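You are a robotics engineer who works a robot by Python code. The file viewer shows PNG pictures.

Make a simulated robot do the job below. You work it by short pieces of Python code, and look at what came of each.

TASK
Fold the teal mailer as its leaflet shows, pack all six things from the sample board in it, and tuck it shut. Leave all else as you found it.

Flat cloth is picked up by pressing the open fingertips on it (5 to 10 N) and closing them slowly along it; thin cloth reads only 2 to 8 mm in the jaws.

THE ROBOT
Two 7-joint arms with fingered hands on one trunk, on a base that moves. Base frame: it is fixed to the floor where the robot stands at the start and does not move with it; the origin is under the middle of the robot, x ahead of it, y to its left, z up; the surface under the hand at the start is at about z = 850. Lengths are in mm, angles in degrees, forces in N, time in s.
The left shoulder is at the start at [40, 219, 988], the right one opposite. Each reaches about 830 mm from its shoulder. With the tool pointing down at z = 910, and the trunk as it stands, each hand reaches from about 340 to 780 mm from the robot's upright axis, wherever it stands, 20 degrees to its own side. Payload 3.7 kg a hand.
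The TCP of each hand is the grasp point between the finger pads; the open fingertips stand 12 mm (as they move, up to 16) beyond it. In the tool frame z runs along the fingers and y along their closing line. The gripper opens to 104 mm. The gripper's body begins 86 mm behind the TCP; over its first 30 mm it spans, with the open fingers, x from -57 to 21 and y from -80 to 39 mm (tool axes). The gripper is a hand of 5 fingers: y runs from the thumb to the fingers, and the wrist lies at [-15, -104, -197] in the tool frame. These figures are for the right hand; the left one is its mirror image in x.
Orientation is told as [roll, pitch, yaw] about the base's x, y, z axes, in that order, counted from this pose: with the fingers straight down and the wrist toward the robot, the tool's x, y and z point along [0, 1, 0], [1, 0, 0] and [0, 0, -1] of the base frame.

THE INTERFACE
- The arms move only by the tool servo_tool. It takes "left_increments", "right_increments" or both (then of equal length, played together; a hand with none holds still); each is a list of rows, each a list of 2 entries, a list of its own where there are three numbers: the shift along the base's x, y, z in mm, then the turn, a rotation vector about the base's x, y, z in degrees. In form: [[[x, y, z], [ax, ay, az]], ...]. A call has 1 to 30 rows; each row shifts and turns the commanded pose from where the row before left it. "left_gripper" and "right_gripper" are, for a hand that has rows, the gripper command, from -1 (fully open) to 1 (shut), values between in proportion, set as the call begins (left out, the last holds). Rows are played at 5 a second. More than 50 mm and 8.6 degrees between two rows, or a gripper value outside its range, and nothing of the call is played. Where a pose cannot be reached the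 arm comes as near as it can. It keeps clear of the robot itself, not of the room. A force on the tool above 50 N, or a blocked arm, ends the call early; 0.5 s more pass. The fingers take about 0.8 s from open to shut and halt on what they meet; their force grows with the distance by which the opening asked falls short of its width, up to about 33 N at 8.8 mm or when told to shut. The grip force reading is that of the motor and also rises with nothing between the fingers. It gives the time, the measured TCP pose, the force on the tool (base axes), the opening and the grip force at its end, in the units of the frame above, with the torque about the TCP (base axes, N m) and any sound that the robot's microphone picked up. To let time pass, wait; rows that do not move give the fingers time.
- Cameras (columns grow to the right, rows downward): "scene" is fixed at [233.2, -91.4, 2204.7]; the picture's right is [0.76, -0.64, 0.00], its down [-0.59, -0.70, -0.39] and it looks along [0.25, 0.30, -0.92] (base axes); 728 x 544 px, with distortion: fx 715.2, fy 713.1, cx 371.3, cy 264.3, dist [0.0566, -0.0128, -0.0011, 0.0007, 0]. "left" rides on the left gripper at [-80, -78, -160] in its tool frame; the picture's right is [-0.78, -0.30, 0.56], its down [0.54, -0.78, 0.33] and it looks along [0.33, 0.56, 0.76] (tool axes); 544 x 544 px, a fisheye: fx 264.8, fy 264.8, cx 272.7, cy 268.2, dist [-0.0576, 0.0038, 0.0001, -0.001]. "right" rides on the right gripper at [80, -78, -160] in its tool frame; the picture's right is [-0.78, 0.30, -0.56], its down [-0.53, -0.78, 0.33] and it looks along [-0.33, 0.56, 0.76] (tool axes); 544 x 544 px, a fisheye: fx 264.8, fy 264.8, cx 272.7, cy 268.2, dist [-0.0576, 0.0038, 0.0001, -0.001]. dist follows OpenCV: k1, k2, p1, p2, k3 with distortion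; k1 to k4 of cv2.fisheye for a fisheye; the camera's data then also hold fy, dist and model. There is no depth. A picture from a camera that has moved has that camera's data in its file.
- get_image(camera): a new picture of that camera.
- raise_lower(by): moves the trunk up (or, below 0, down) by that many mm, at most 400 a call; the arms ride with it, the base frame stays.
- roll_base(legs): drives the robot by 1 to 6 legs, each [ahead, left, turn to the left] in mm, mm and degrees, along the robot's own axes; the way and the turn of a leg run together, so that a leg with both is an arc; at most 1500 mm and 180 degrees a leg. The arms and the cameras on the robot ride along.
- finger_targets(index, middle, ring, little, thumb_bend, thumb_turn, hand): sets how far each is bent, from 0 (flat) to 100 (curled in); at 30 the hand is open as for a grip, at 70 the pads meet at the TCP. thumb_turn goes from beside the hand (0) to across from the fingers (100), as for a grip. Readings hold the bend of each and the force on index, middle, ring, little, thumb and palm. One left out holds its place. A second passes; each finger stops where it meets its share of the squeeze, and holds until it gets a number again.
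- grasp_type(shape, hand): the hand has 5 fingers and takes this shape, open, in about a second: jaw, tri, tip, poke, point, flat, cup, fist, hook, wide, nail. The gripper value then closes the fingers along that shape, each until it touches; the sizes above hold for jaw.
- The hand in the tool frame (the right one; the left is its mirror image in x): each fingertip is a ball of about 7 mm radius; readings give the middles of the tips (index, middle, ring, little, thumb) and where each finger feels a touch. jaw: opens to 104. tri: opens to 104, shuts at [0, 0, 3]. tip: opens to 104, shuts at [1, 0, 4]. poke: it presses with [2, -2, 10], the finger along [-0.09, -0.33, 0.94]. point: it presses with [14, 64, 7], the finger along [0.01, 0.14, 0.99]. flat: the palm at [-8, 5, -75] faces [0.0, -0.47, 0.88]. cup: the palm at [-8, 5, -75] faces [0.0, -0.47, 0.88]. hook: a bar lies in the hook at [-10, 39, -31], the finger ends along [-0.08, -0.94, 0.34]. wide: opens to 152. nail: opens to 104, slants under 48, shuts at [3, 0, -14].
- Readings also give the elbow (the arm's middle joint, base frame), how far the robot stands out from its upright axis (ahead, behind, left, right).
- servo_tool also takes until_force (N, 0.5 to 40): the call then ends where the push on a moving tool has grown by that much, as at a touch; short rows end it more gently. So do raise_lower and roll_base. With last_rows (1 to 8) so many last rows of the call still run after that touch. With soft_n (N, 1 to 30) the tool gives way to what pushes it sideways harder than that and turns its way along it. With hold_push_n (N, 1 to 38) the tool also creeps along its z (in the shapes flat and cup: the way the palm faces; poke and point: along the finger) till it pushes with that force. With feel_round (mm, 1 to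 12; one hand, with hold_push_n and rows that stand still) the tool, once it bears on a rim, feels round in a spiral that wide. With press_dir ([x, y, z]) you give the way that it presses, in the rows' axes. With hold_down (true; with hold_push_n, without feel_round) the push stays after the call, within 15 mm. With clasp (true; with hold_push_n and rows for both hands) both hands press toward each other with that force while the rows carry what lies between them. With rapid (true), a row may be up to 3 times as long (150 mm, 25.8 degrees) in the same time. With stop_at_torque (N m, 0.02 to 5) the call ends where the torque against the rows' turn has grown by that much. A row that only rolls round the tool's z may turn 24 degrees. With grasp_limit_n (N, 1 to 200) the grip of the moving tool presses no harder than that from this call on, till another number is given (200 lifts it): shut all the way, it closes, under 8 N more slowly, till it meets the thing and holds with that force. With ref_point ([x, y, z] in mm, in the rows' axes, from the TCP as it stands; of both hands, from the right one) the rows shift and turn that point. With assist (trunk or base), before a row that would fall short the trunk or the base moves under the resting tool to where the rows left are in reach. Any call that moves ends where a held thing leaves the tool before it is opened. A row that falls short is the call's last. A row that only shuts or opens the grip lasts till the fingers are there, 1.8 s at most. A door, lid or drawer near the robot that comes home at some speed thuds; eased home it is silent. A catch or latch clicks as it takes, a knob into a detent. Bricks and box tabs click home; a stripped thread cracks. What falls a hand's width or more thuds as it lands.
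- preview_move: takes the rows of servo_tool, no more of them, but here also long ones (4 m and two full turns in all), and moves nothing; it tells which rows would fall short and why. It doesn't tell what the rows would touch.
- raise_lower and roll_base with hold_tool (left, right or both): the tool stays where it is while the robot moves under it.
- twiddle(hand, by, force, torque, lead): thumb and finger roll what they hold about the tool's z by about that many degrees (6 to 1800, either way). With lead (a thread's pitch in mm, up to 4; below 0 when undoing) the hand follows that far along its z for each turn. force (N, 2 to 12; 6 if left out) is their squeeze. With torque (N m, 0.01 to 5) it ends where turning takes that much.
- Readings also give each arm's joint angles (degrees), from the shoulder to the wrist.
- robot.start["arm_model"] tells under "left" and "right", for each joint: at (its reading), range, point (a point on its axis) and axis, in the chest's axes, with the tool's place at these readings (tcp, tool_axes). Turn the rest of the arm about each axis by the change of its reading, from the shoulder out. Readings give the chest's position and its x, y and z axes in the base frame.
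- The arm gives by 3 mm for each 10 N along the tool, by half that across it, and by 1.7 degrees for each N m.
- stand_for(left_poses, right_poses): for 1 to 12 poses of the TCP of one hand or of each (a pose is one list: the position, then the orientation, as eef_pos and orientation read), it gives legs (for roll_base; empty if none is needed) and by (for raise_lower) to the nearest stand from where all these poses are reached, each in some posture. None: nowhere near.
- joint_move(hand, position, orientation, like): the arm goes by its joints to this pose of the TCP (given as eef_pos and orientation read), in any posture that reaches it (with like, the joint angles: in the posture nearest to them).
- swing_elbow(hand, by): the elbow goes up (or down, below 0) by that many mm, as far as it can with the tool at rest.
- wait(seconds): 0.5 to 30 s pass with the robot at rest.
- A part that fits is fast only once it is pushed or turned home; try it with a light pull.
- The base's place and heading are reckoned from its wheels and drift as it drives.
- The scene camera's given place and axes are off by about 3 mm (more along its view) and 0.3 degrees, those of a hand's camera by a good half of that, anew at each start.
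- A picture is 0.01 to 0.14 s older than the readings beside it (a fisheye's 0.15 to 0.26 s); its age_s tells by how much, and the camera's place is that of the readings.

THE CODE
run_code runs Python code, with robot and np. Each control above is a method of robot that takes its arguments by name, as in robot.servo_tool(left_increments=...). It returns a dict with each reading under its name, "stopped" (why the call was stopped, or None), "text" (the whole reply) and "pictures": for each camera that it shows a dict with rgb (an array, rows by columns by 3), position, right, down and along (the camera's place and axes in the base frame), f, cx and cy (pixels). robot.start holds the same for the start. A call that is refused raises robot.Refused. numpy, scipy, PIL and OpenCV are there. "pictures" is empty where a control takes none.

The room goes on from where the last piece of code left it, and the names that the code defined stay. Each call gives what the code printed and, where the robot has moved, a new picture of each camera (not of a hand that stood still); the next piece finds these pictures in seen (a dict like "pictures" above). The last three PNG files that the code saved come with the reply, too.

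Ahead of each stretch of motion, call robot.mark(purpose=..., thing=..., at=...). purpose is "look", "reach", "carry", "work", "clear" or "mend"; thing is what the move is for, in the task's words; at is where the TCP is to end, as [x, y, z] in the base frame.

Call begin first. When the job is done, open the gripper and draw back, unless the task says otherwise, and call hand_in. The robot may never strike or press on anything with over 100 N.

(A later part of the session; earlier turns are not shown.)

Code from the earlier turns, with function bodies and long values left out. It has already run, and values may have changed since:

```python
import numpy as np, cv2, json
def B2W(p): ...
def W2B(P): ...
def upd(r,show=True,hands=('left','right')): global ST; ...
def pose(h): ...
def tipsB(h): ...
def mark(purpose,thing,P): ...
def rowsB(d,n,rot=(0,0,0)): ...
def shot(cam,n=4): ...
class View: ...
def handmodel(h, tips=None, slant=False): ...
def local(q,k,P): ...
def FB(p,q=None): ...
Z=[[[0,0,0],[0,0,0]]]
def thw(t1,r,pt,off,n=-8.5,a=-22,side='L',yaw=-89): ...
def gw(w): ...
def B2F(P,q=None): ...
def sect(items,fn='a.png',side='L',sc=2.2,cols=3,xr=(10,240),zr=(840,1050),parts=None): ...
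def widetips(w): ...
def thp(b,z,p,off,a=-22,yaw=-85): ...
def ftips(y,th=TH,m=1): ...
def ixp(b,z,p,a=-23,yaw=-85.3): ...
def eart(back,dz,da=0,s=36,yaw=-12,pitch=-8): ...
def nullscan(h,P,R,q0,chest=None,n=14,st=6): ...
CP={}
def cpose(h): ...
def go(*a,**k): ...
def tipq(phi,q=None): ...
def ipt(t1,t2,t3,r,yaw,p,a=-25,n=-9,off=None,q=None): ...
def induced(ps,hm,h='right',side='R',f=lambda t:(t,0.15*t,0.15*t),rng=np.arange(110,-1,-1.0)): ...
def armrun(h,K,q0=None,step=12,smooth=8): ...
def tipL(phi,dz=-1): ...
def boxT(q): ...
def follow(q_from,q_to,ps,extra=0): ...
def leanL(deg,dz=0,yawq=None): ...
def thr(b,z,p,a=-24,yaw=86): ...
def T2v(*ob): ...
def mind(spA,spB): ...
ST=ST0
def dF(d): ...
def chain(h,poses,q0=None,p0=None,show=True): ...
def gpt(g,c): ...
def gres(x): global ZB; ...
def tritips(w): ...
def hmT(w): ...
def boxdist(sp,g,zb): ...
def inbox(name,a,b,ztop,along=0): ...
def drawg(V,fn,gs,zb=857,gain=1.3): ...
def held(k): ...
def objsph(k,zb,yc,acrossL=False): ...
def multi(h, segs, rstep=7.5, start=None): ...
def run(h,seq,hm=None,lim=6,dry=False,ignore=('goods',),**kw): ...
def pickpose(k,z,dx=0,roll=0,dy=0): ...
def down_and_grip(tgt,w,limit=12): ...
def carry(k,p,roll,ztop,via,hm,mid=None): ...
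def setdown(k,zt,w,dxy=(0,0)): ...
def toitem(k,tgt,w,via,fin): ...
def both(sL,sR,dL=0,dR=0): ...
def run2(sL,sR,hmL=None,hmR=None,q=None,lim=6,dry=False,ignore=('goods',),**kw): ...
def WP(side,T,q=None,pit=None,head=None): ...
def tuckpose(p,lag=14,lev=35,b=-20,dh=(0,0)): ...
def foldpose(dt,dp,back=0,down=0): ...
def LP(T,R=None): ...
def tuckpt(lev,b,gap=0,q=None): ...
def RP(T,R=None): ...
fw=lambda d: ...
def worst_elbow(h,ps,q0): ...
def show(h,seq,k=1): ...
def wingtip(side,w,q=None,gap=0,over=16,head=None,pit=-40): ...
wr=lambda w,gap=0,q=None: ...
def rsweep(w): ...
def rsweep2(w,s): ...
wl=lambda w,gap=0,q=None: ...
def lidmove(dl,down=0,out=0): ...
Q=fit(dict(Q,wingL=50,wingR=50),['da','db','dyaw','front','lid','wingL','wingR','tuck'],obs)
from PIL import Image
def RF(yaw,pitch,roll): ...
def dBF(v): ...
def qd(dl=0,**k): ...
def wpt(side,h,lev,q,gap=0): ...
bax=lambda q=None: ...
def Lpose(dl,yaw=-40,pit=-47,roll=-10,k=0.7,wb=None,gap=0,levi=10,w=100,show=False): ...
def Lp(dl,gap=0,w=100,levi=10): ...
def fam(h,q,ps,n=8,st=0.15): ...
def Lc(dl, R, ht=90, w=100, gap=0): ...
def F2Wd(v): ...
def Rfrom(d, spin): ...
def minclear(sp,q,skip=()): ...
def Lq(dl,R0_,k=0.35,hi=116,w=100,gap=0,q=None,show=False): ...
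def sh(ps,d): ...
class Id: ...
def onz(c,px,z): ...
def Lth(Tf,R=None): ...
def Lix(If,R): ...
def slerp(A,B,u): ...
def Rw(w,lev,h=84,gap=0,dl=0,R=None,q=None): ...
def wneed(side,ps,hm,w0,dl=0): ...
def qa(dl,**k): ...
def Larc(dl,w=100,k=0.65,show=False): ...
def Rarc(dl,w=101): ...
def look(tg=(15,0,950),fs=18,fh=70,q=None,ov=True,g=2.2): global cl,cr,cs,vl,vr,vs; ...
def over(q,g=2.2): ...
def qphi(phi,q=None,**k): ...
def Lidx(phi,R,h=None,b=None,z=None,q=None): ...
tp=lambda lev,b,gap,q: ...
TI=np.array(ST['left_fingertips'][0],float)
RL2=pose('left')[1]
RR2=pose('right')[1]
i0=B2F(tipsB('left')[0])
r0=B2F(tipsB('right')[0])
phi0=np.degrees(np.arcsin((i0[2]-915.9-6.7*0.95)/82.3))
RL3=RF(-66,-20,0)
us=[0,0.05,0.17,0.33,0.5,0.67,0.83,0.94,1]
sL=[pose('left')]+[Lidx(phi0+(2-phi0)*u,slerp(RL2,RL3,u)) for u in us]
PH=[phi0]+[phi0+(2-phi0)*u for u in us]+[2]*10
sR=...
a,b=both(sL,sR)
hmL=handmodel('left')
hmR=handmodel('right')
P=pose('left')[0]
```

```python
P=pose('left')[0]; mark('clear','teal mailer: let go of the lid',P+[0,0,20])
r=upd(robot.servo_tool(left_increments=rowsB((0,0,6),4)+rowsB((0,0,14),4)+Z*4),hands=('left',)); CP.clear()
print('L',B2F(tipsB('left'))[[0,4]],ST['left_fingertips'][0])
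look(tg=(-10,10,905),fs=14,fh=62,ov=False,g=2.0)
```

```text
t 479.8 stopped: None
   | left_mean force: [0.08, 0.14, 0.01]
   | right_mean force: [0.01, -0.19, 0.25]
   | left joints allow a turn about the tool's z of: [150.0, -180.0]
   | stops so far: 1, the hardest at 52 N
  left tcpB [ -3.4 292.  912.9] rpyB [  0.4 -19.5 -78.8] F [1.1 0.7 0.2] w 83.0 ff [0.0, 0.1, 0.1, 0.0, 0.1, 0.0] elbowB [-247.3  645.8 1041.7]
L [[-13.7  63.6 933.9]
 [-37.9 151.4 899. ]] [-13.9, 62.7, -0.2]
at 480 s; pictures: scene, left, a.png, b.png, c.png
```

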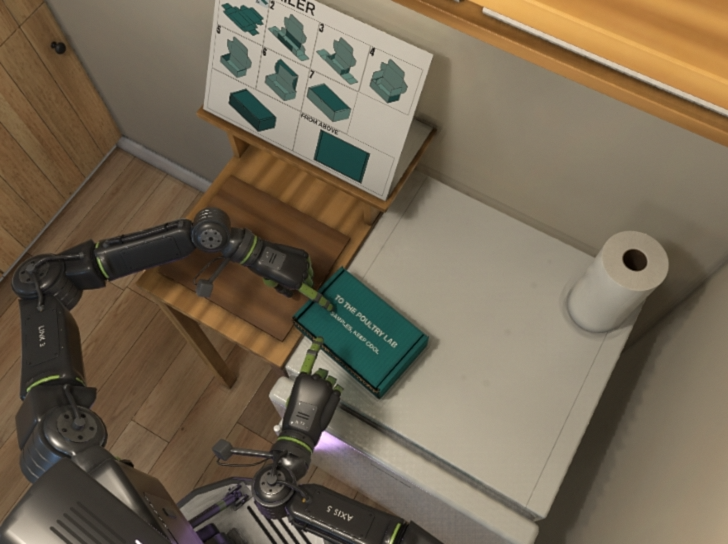

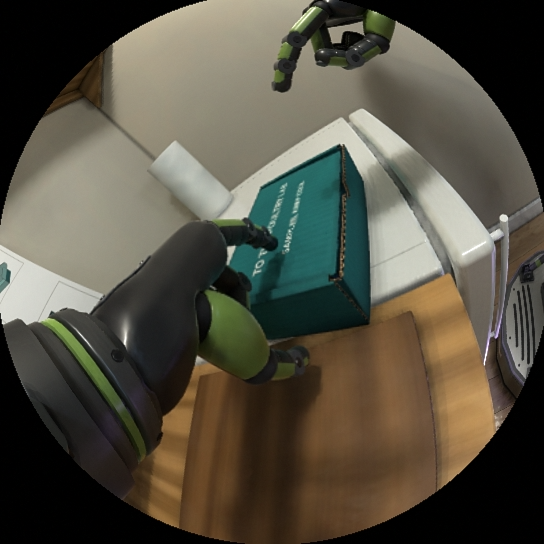

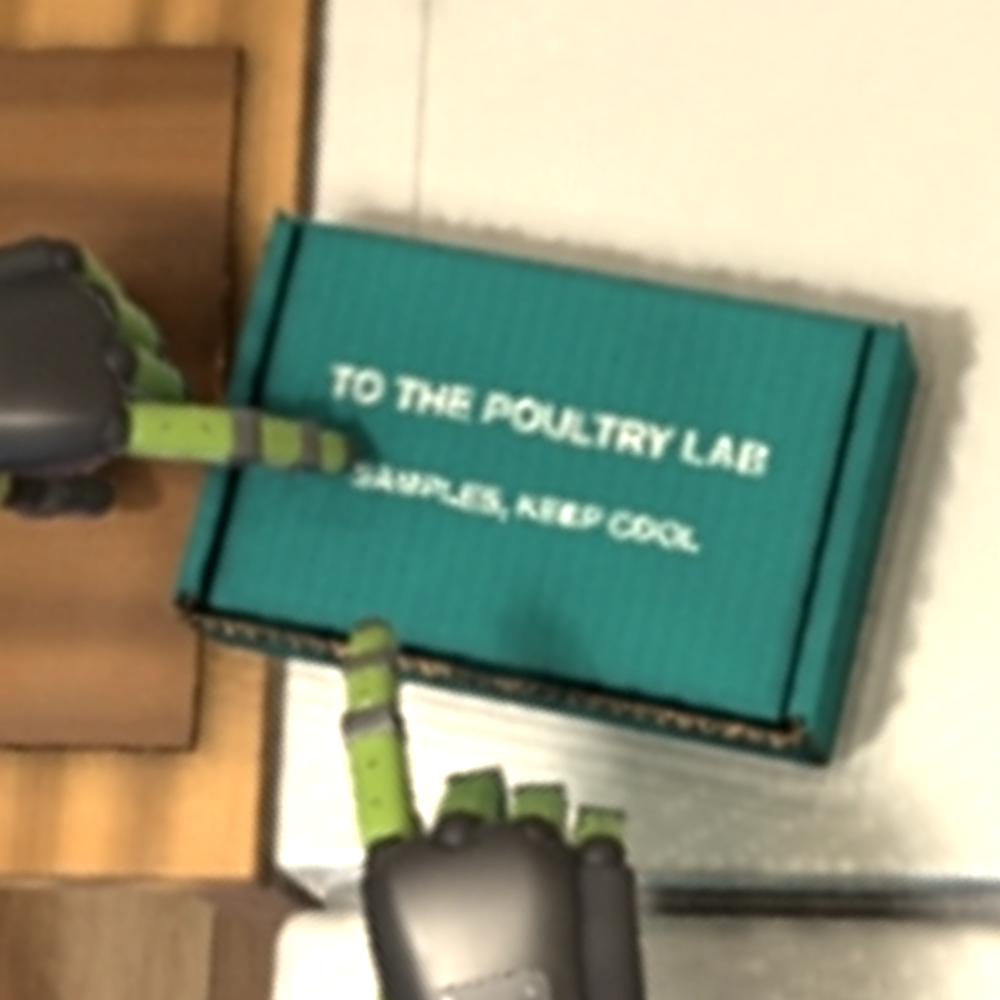

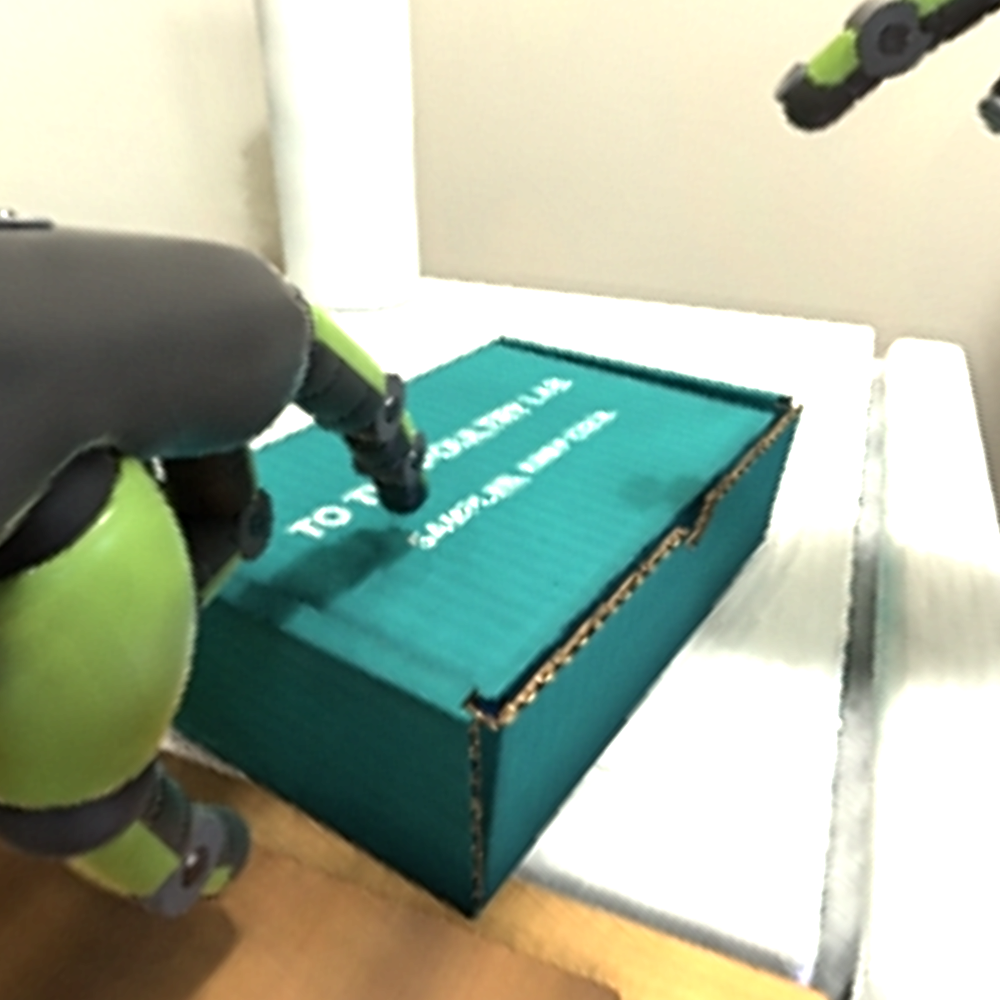

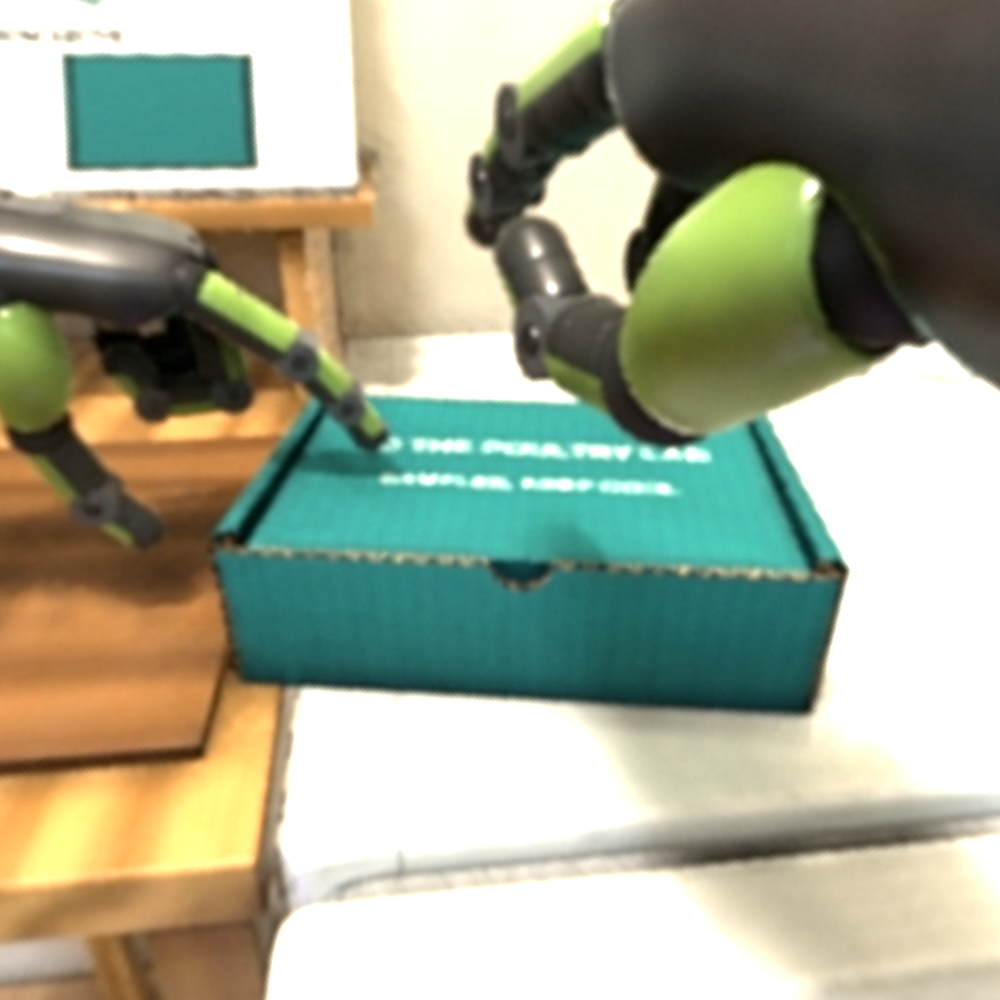

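```python
Q.update(lid=93.5,tuck=88,wingL=90,wingR=90); TI=np.array(ST['left_fingertips'][0],float)
RL4=RF(-55,-25,0); Rl=pose('left')[1]
sL=multi('left',[([(B2W(FB((-18,75,985)))-Rl@TI,Rl),(B2W(FB((-55,140,1070)))-RL4@TI,RL4)],35,True)],start=pose('left'))
sR=multi('right',[([(pose('right')[0]+F2Wd((0,-15,45)),pose('right')[1])],12,True)],start=pose('right'))
a,b=both(sL,sR); mark('clear','teal mailer',a[-1])
r=run2(a,b,handmodel('left'),handmodel('right'),lim=8)
if r and not r.get('stopped'):
    upd(robot.grasp_type(shape='jaw',hand='left'),show=False); upd(robot.grasp_type(shape='jaw',hand='right'),show=False)
    c0=shot('right'); r=upd(robot.wait(seconds=20)); print(ST['left_grip_width'],ST['right_grip_width'])
    look(tg=(-10,10,905),fs=14,fh=50,ov=False,g=2.0)
    View(c0,FB((-10,10,905)),50).img('a.png',None,2.0)
```

```text
7 rows every row is in reach joints {'left': [43, 96, -36, 111, 136, -44, -46], 'right': [96, 20, -95, 135, 17, -82, 94]}
t 481.7 stopped: None
   | left joints allow a turn about the tool's z of: [160.0, -40.0]
   | right joints allow a turn about the tool's z of: [80.0, -170.0]
   | stops so far: 1, the hardest at 52 N
  left tcpB [ -40.1  371.7 1045.8] rpyB [ -0.3 -25.3 -67.5] F [0.6 0.3 1.2] w 83.0 ff [0.0, 0.0, 0.1, 0.0, 0.0, 0.0] elbowB [-333.4  707.6 1144.8]
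  right tcpB [-142.7  155.9 1036.7] rpyB [  0.1 -37.9  11.4] F [1.2 0.9 0.6] w 96.0 ff [0.0, 0.0, 0.1, 0.0, 0.1, 0.0] elbowB [-333.2 -192.7 1152.5]
t 503.7 stopped: None
   | left_mean force: [-0.05, -0.01, -0.06]
   | right_mean force: [-0.05, 0.0, 0.01]
   | stops so far: 1, the hardest at 52 N
  left tcpB [ -40.1  371.7 1045.6] rpyB [ -0.2 -25.3 -67.8] F [-0.5 -1.3 -0.8] w 102.2 ff [0.0, 0.1, 0.0, 0.0, 0.0, 0.0] elbowB [-335.3  704.7 1143.7]
  right tcpB [-142.9  156.  1036.7] rpyB [ -0.  -37.9  11.3] F [ 0.6  0.5 -0.4] w 97.7 ff [0.0, 0.0, 0.0, 0.0, 0.0, 0.1] elbowB [-333.2 -192.7 1152.5]
102.2 97.7
at 506 s; pictures: scene, right, left, b.png, c.png, a.png
```

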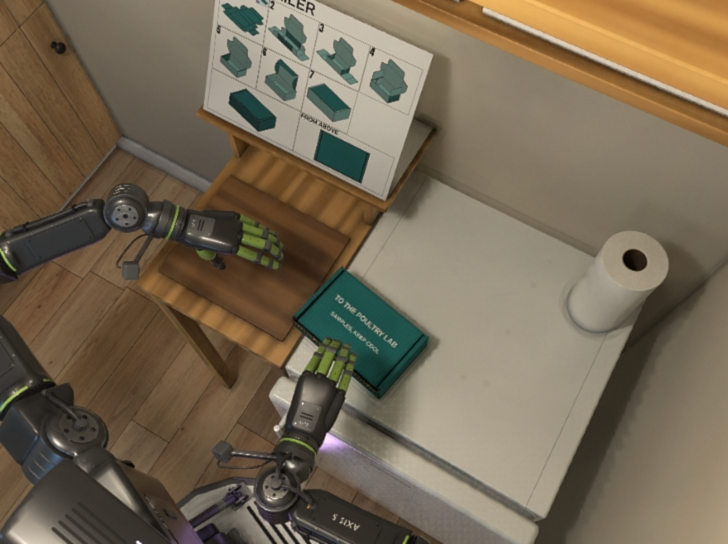

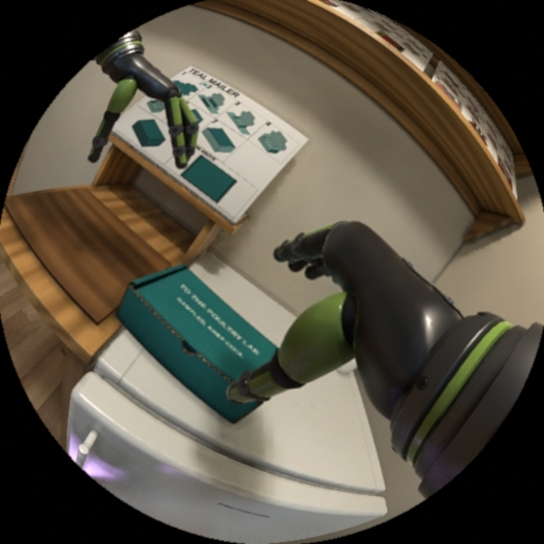

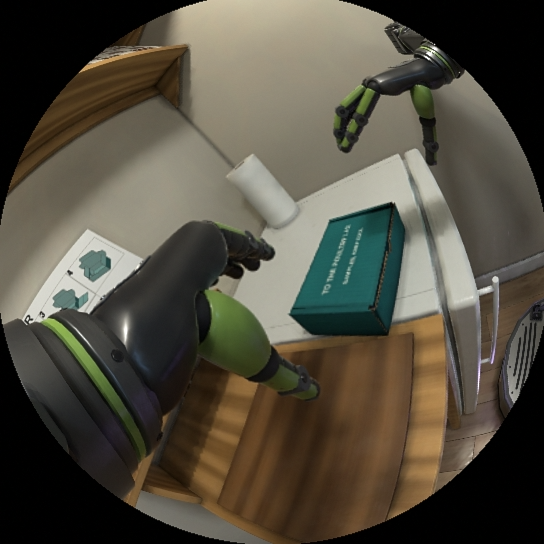

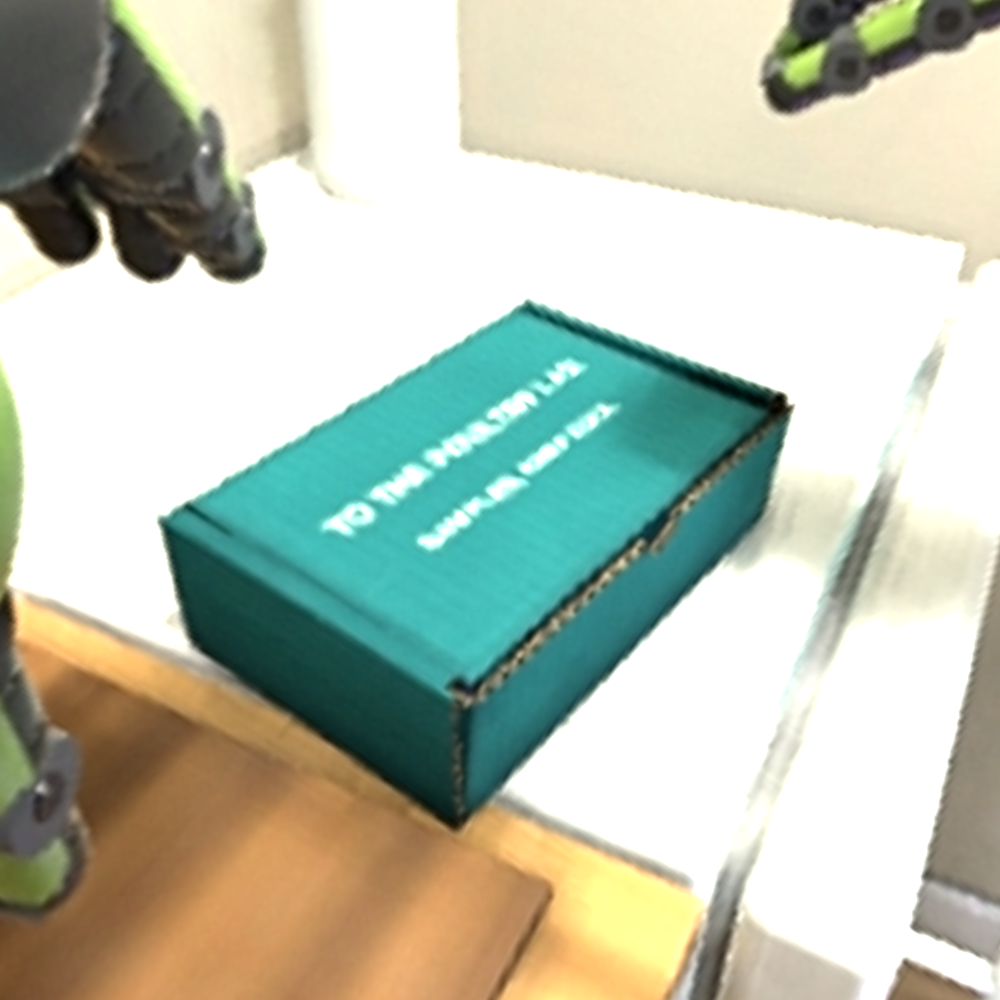

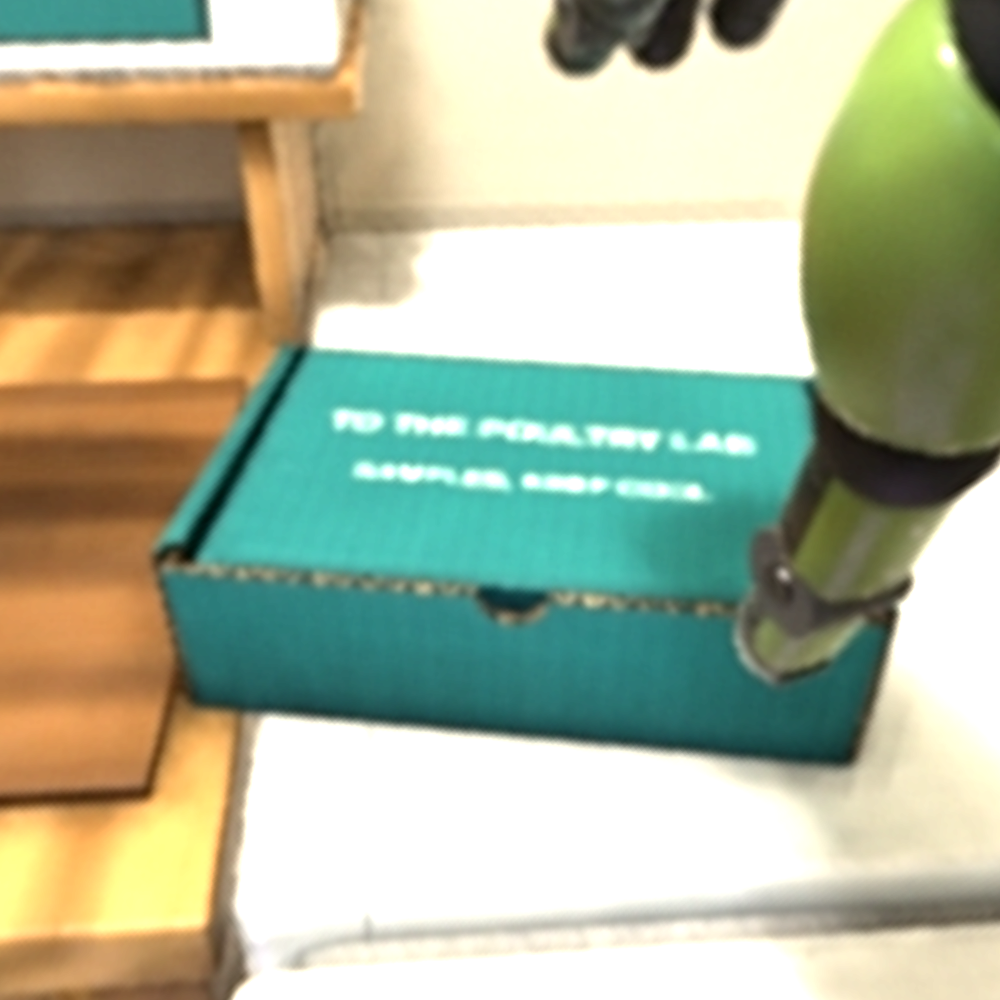

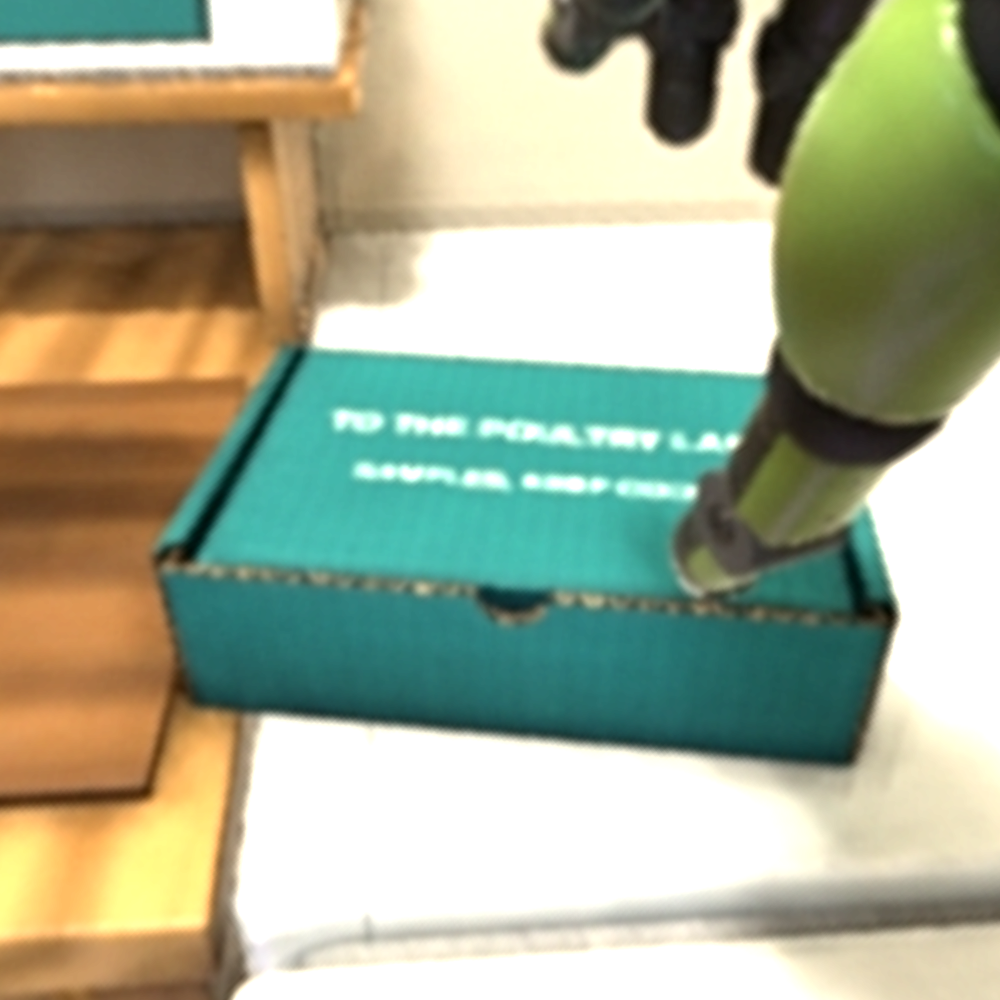

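```python
s0=robot.start['pictures']['scene']['rgb'].astype(np.uint8); s1=shot('scene')['rgb'].astype(np.uint8)
Image.fromarray(np.hstack([s0,s1])).save('a.png')
Image.fromarray(((s0.astype(float)+s1)/2).astype(np.uint8)).resize((1456,1088),Image.LANCZOS).save('b.png')
```

```text
at 508 s; pictures: a.png, b.png
```

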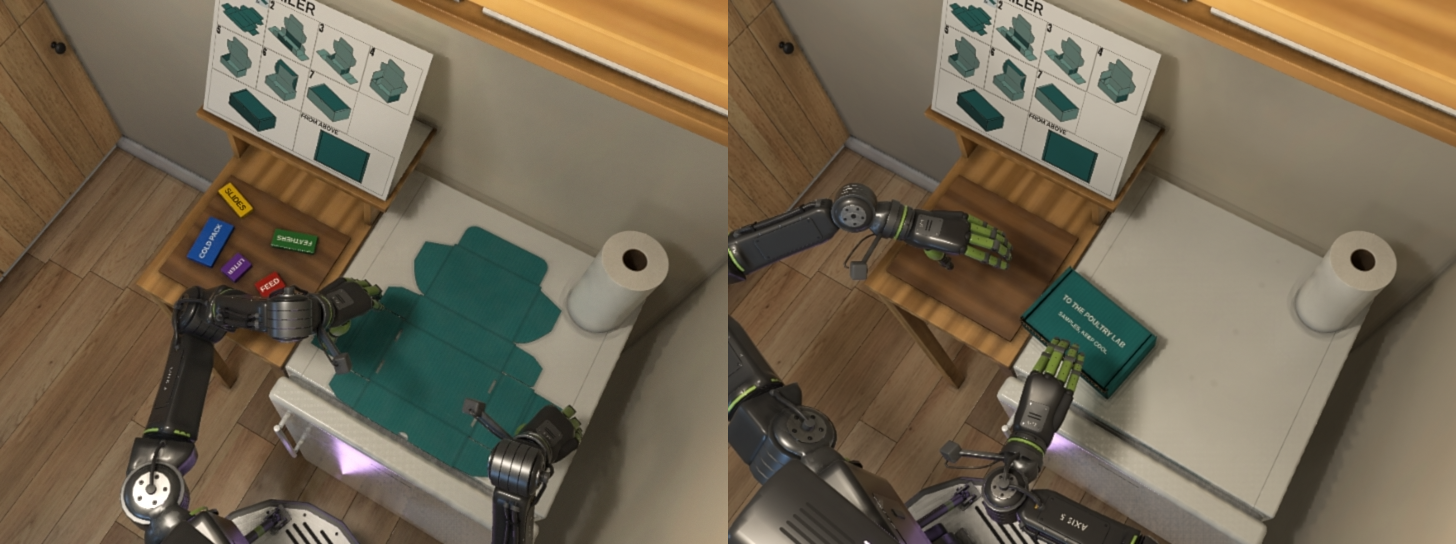

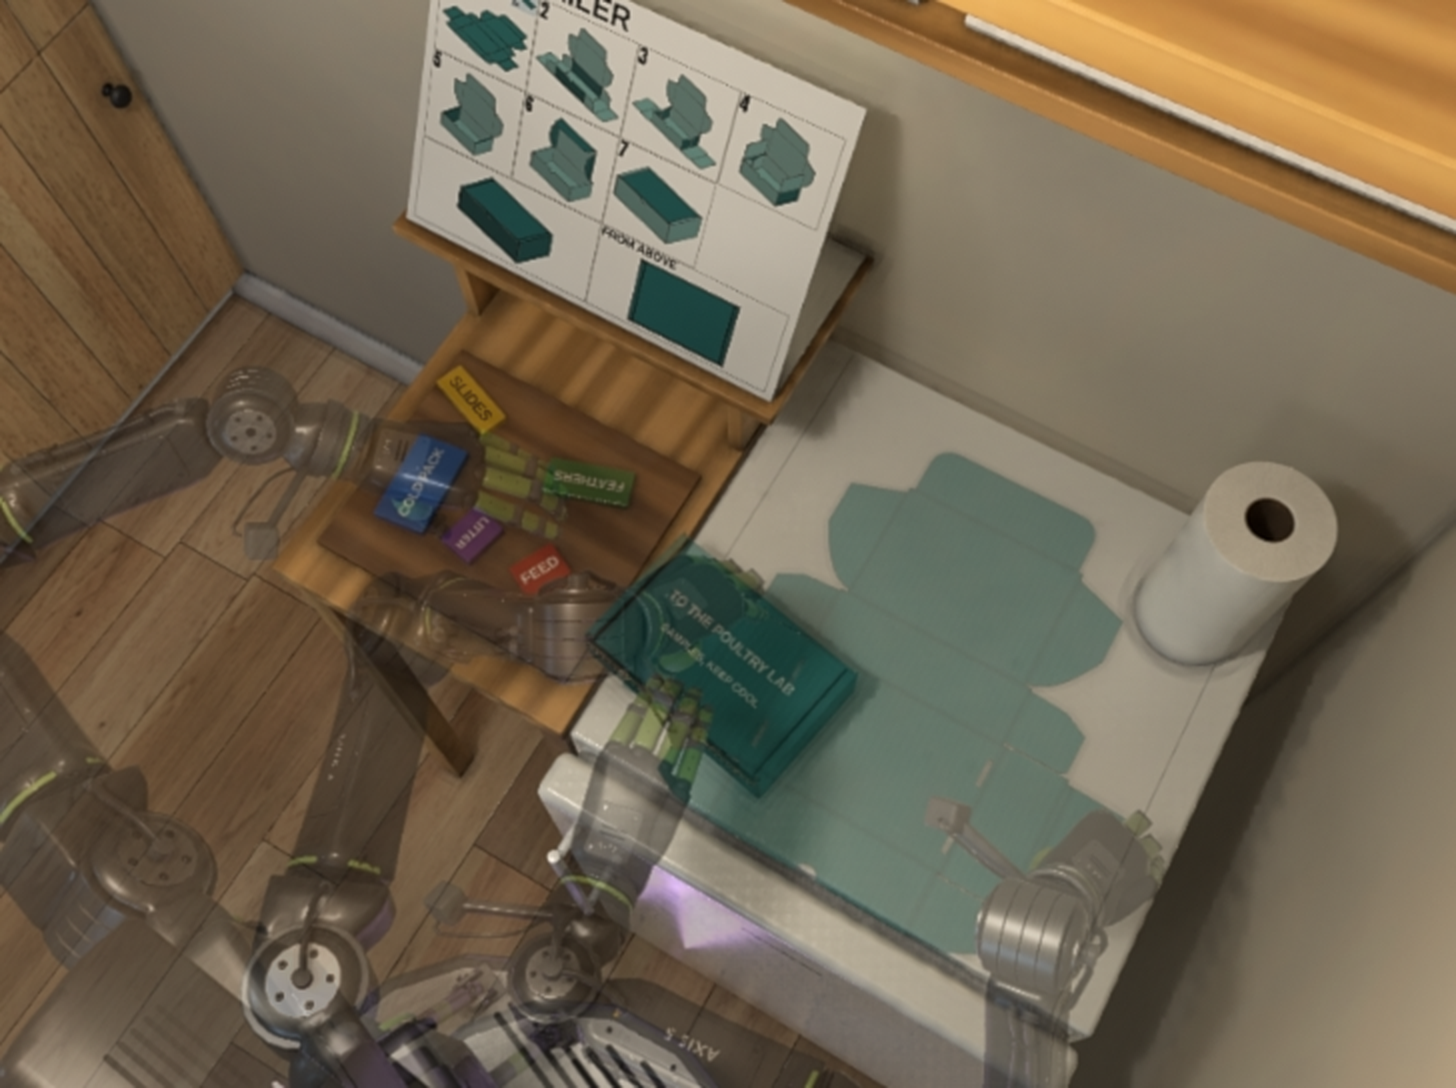

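Request:
hand_in()

```text
Handed in.
```

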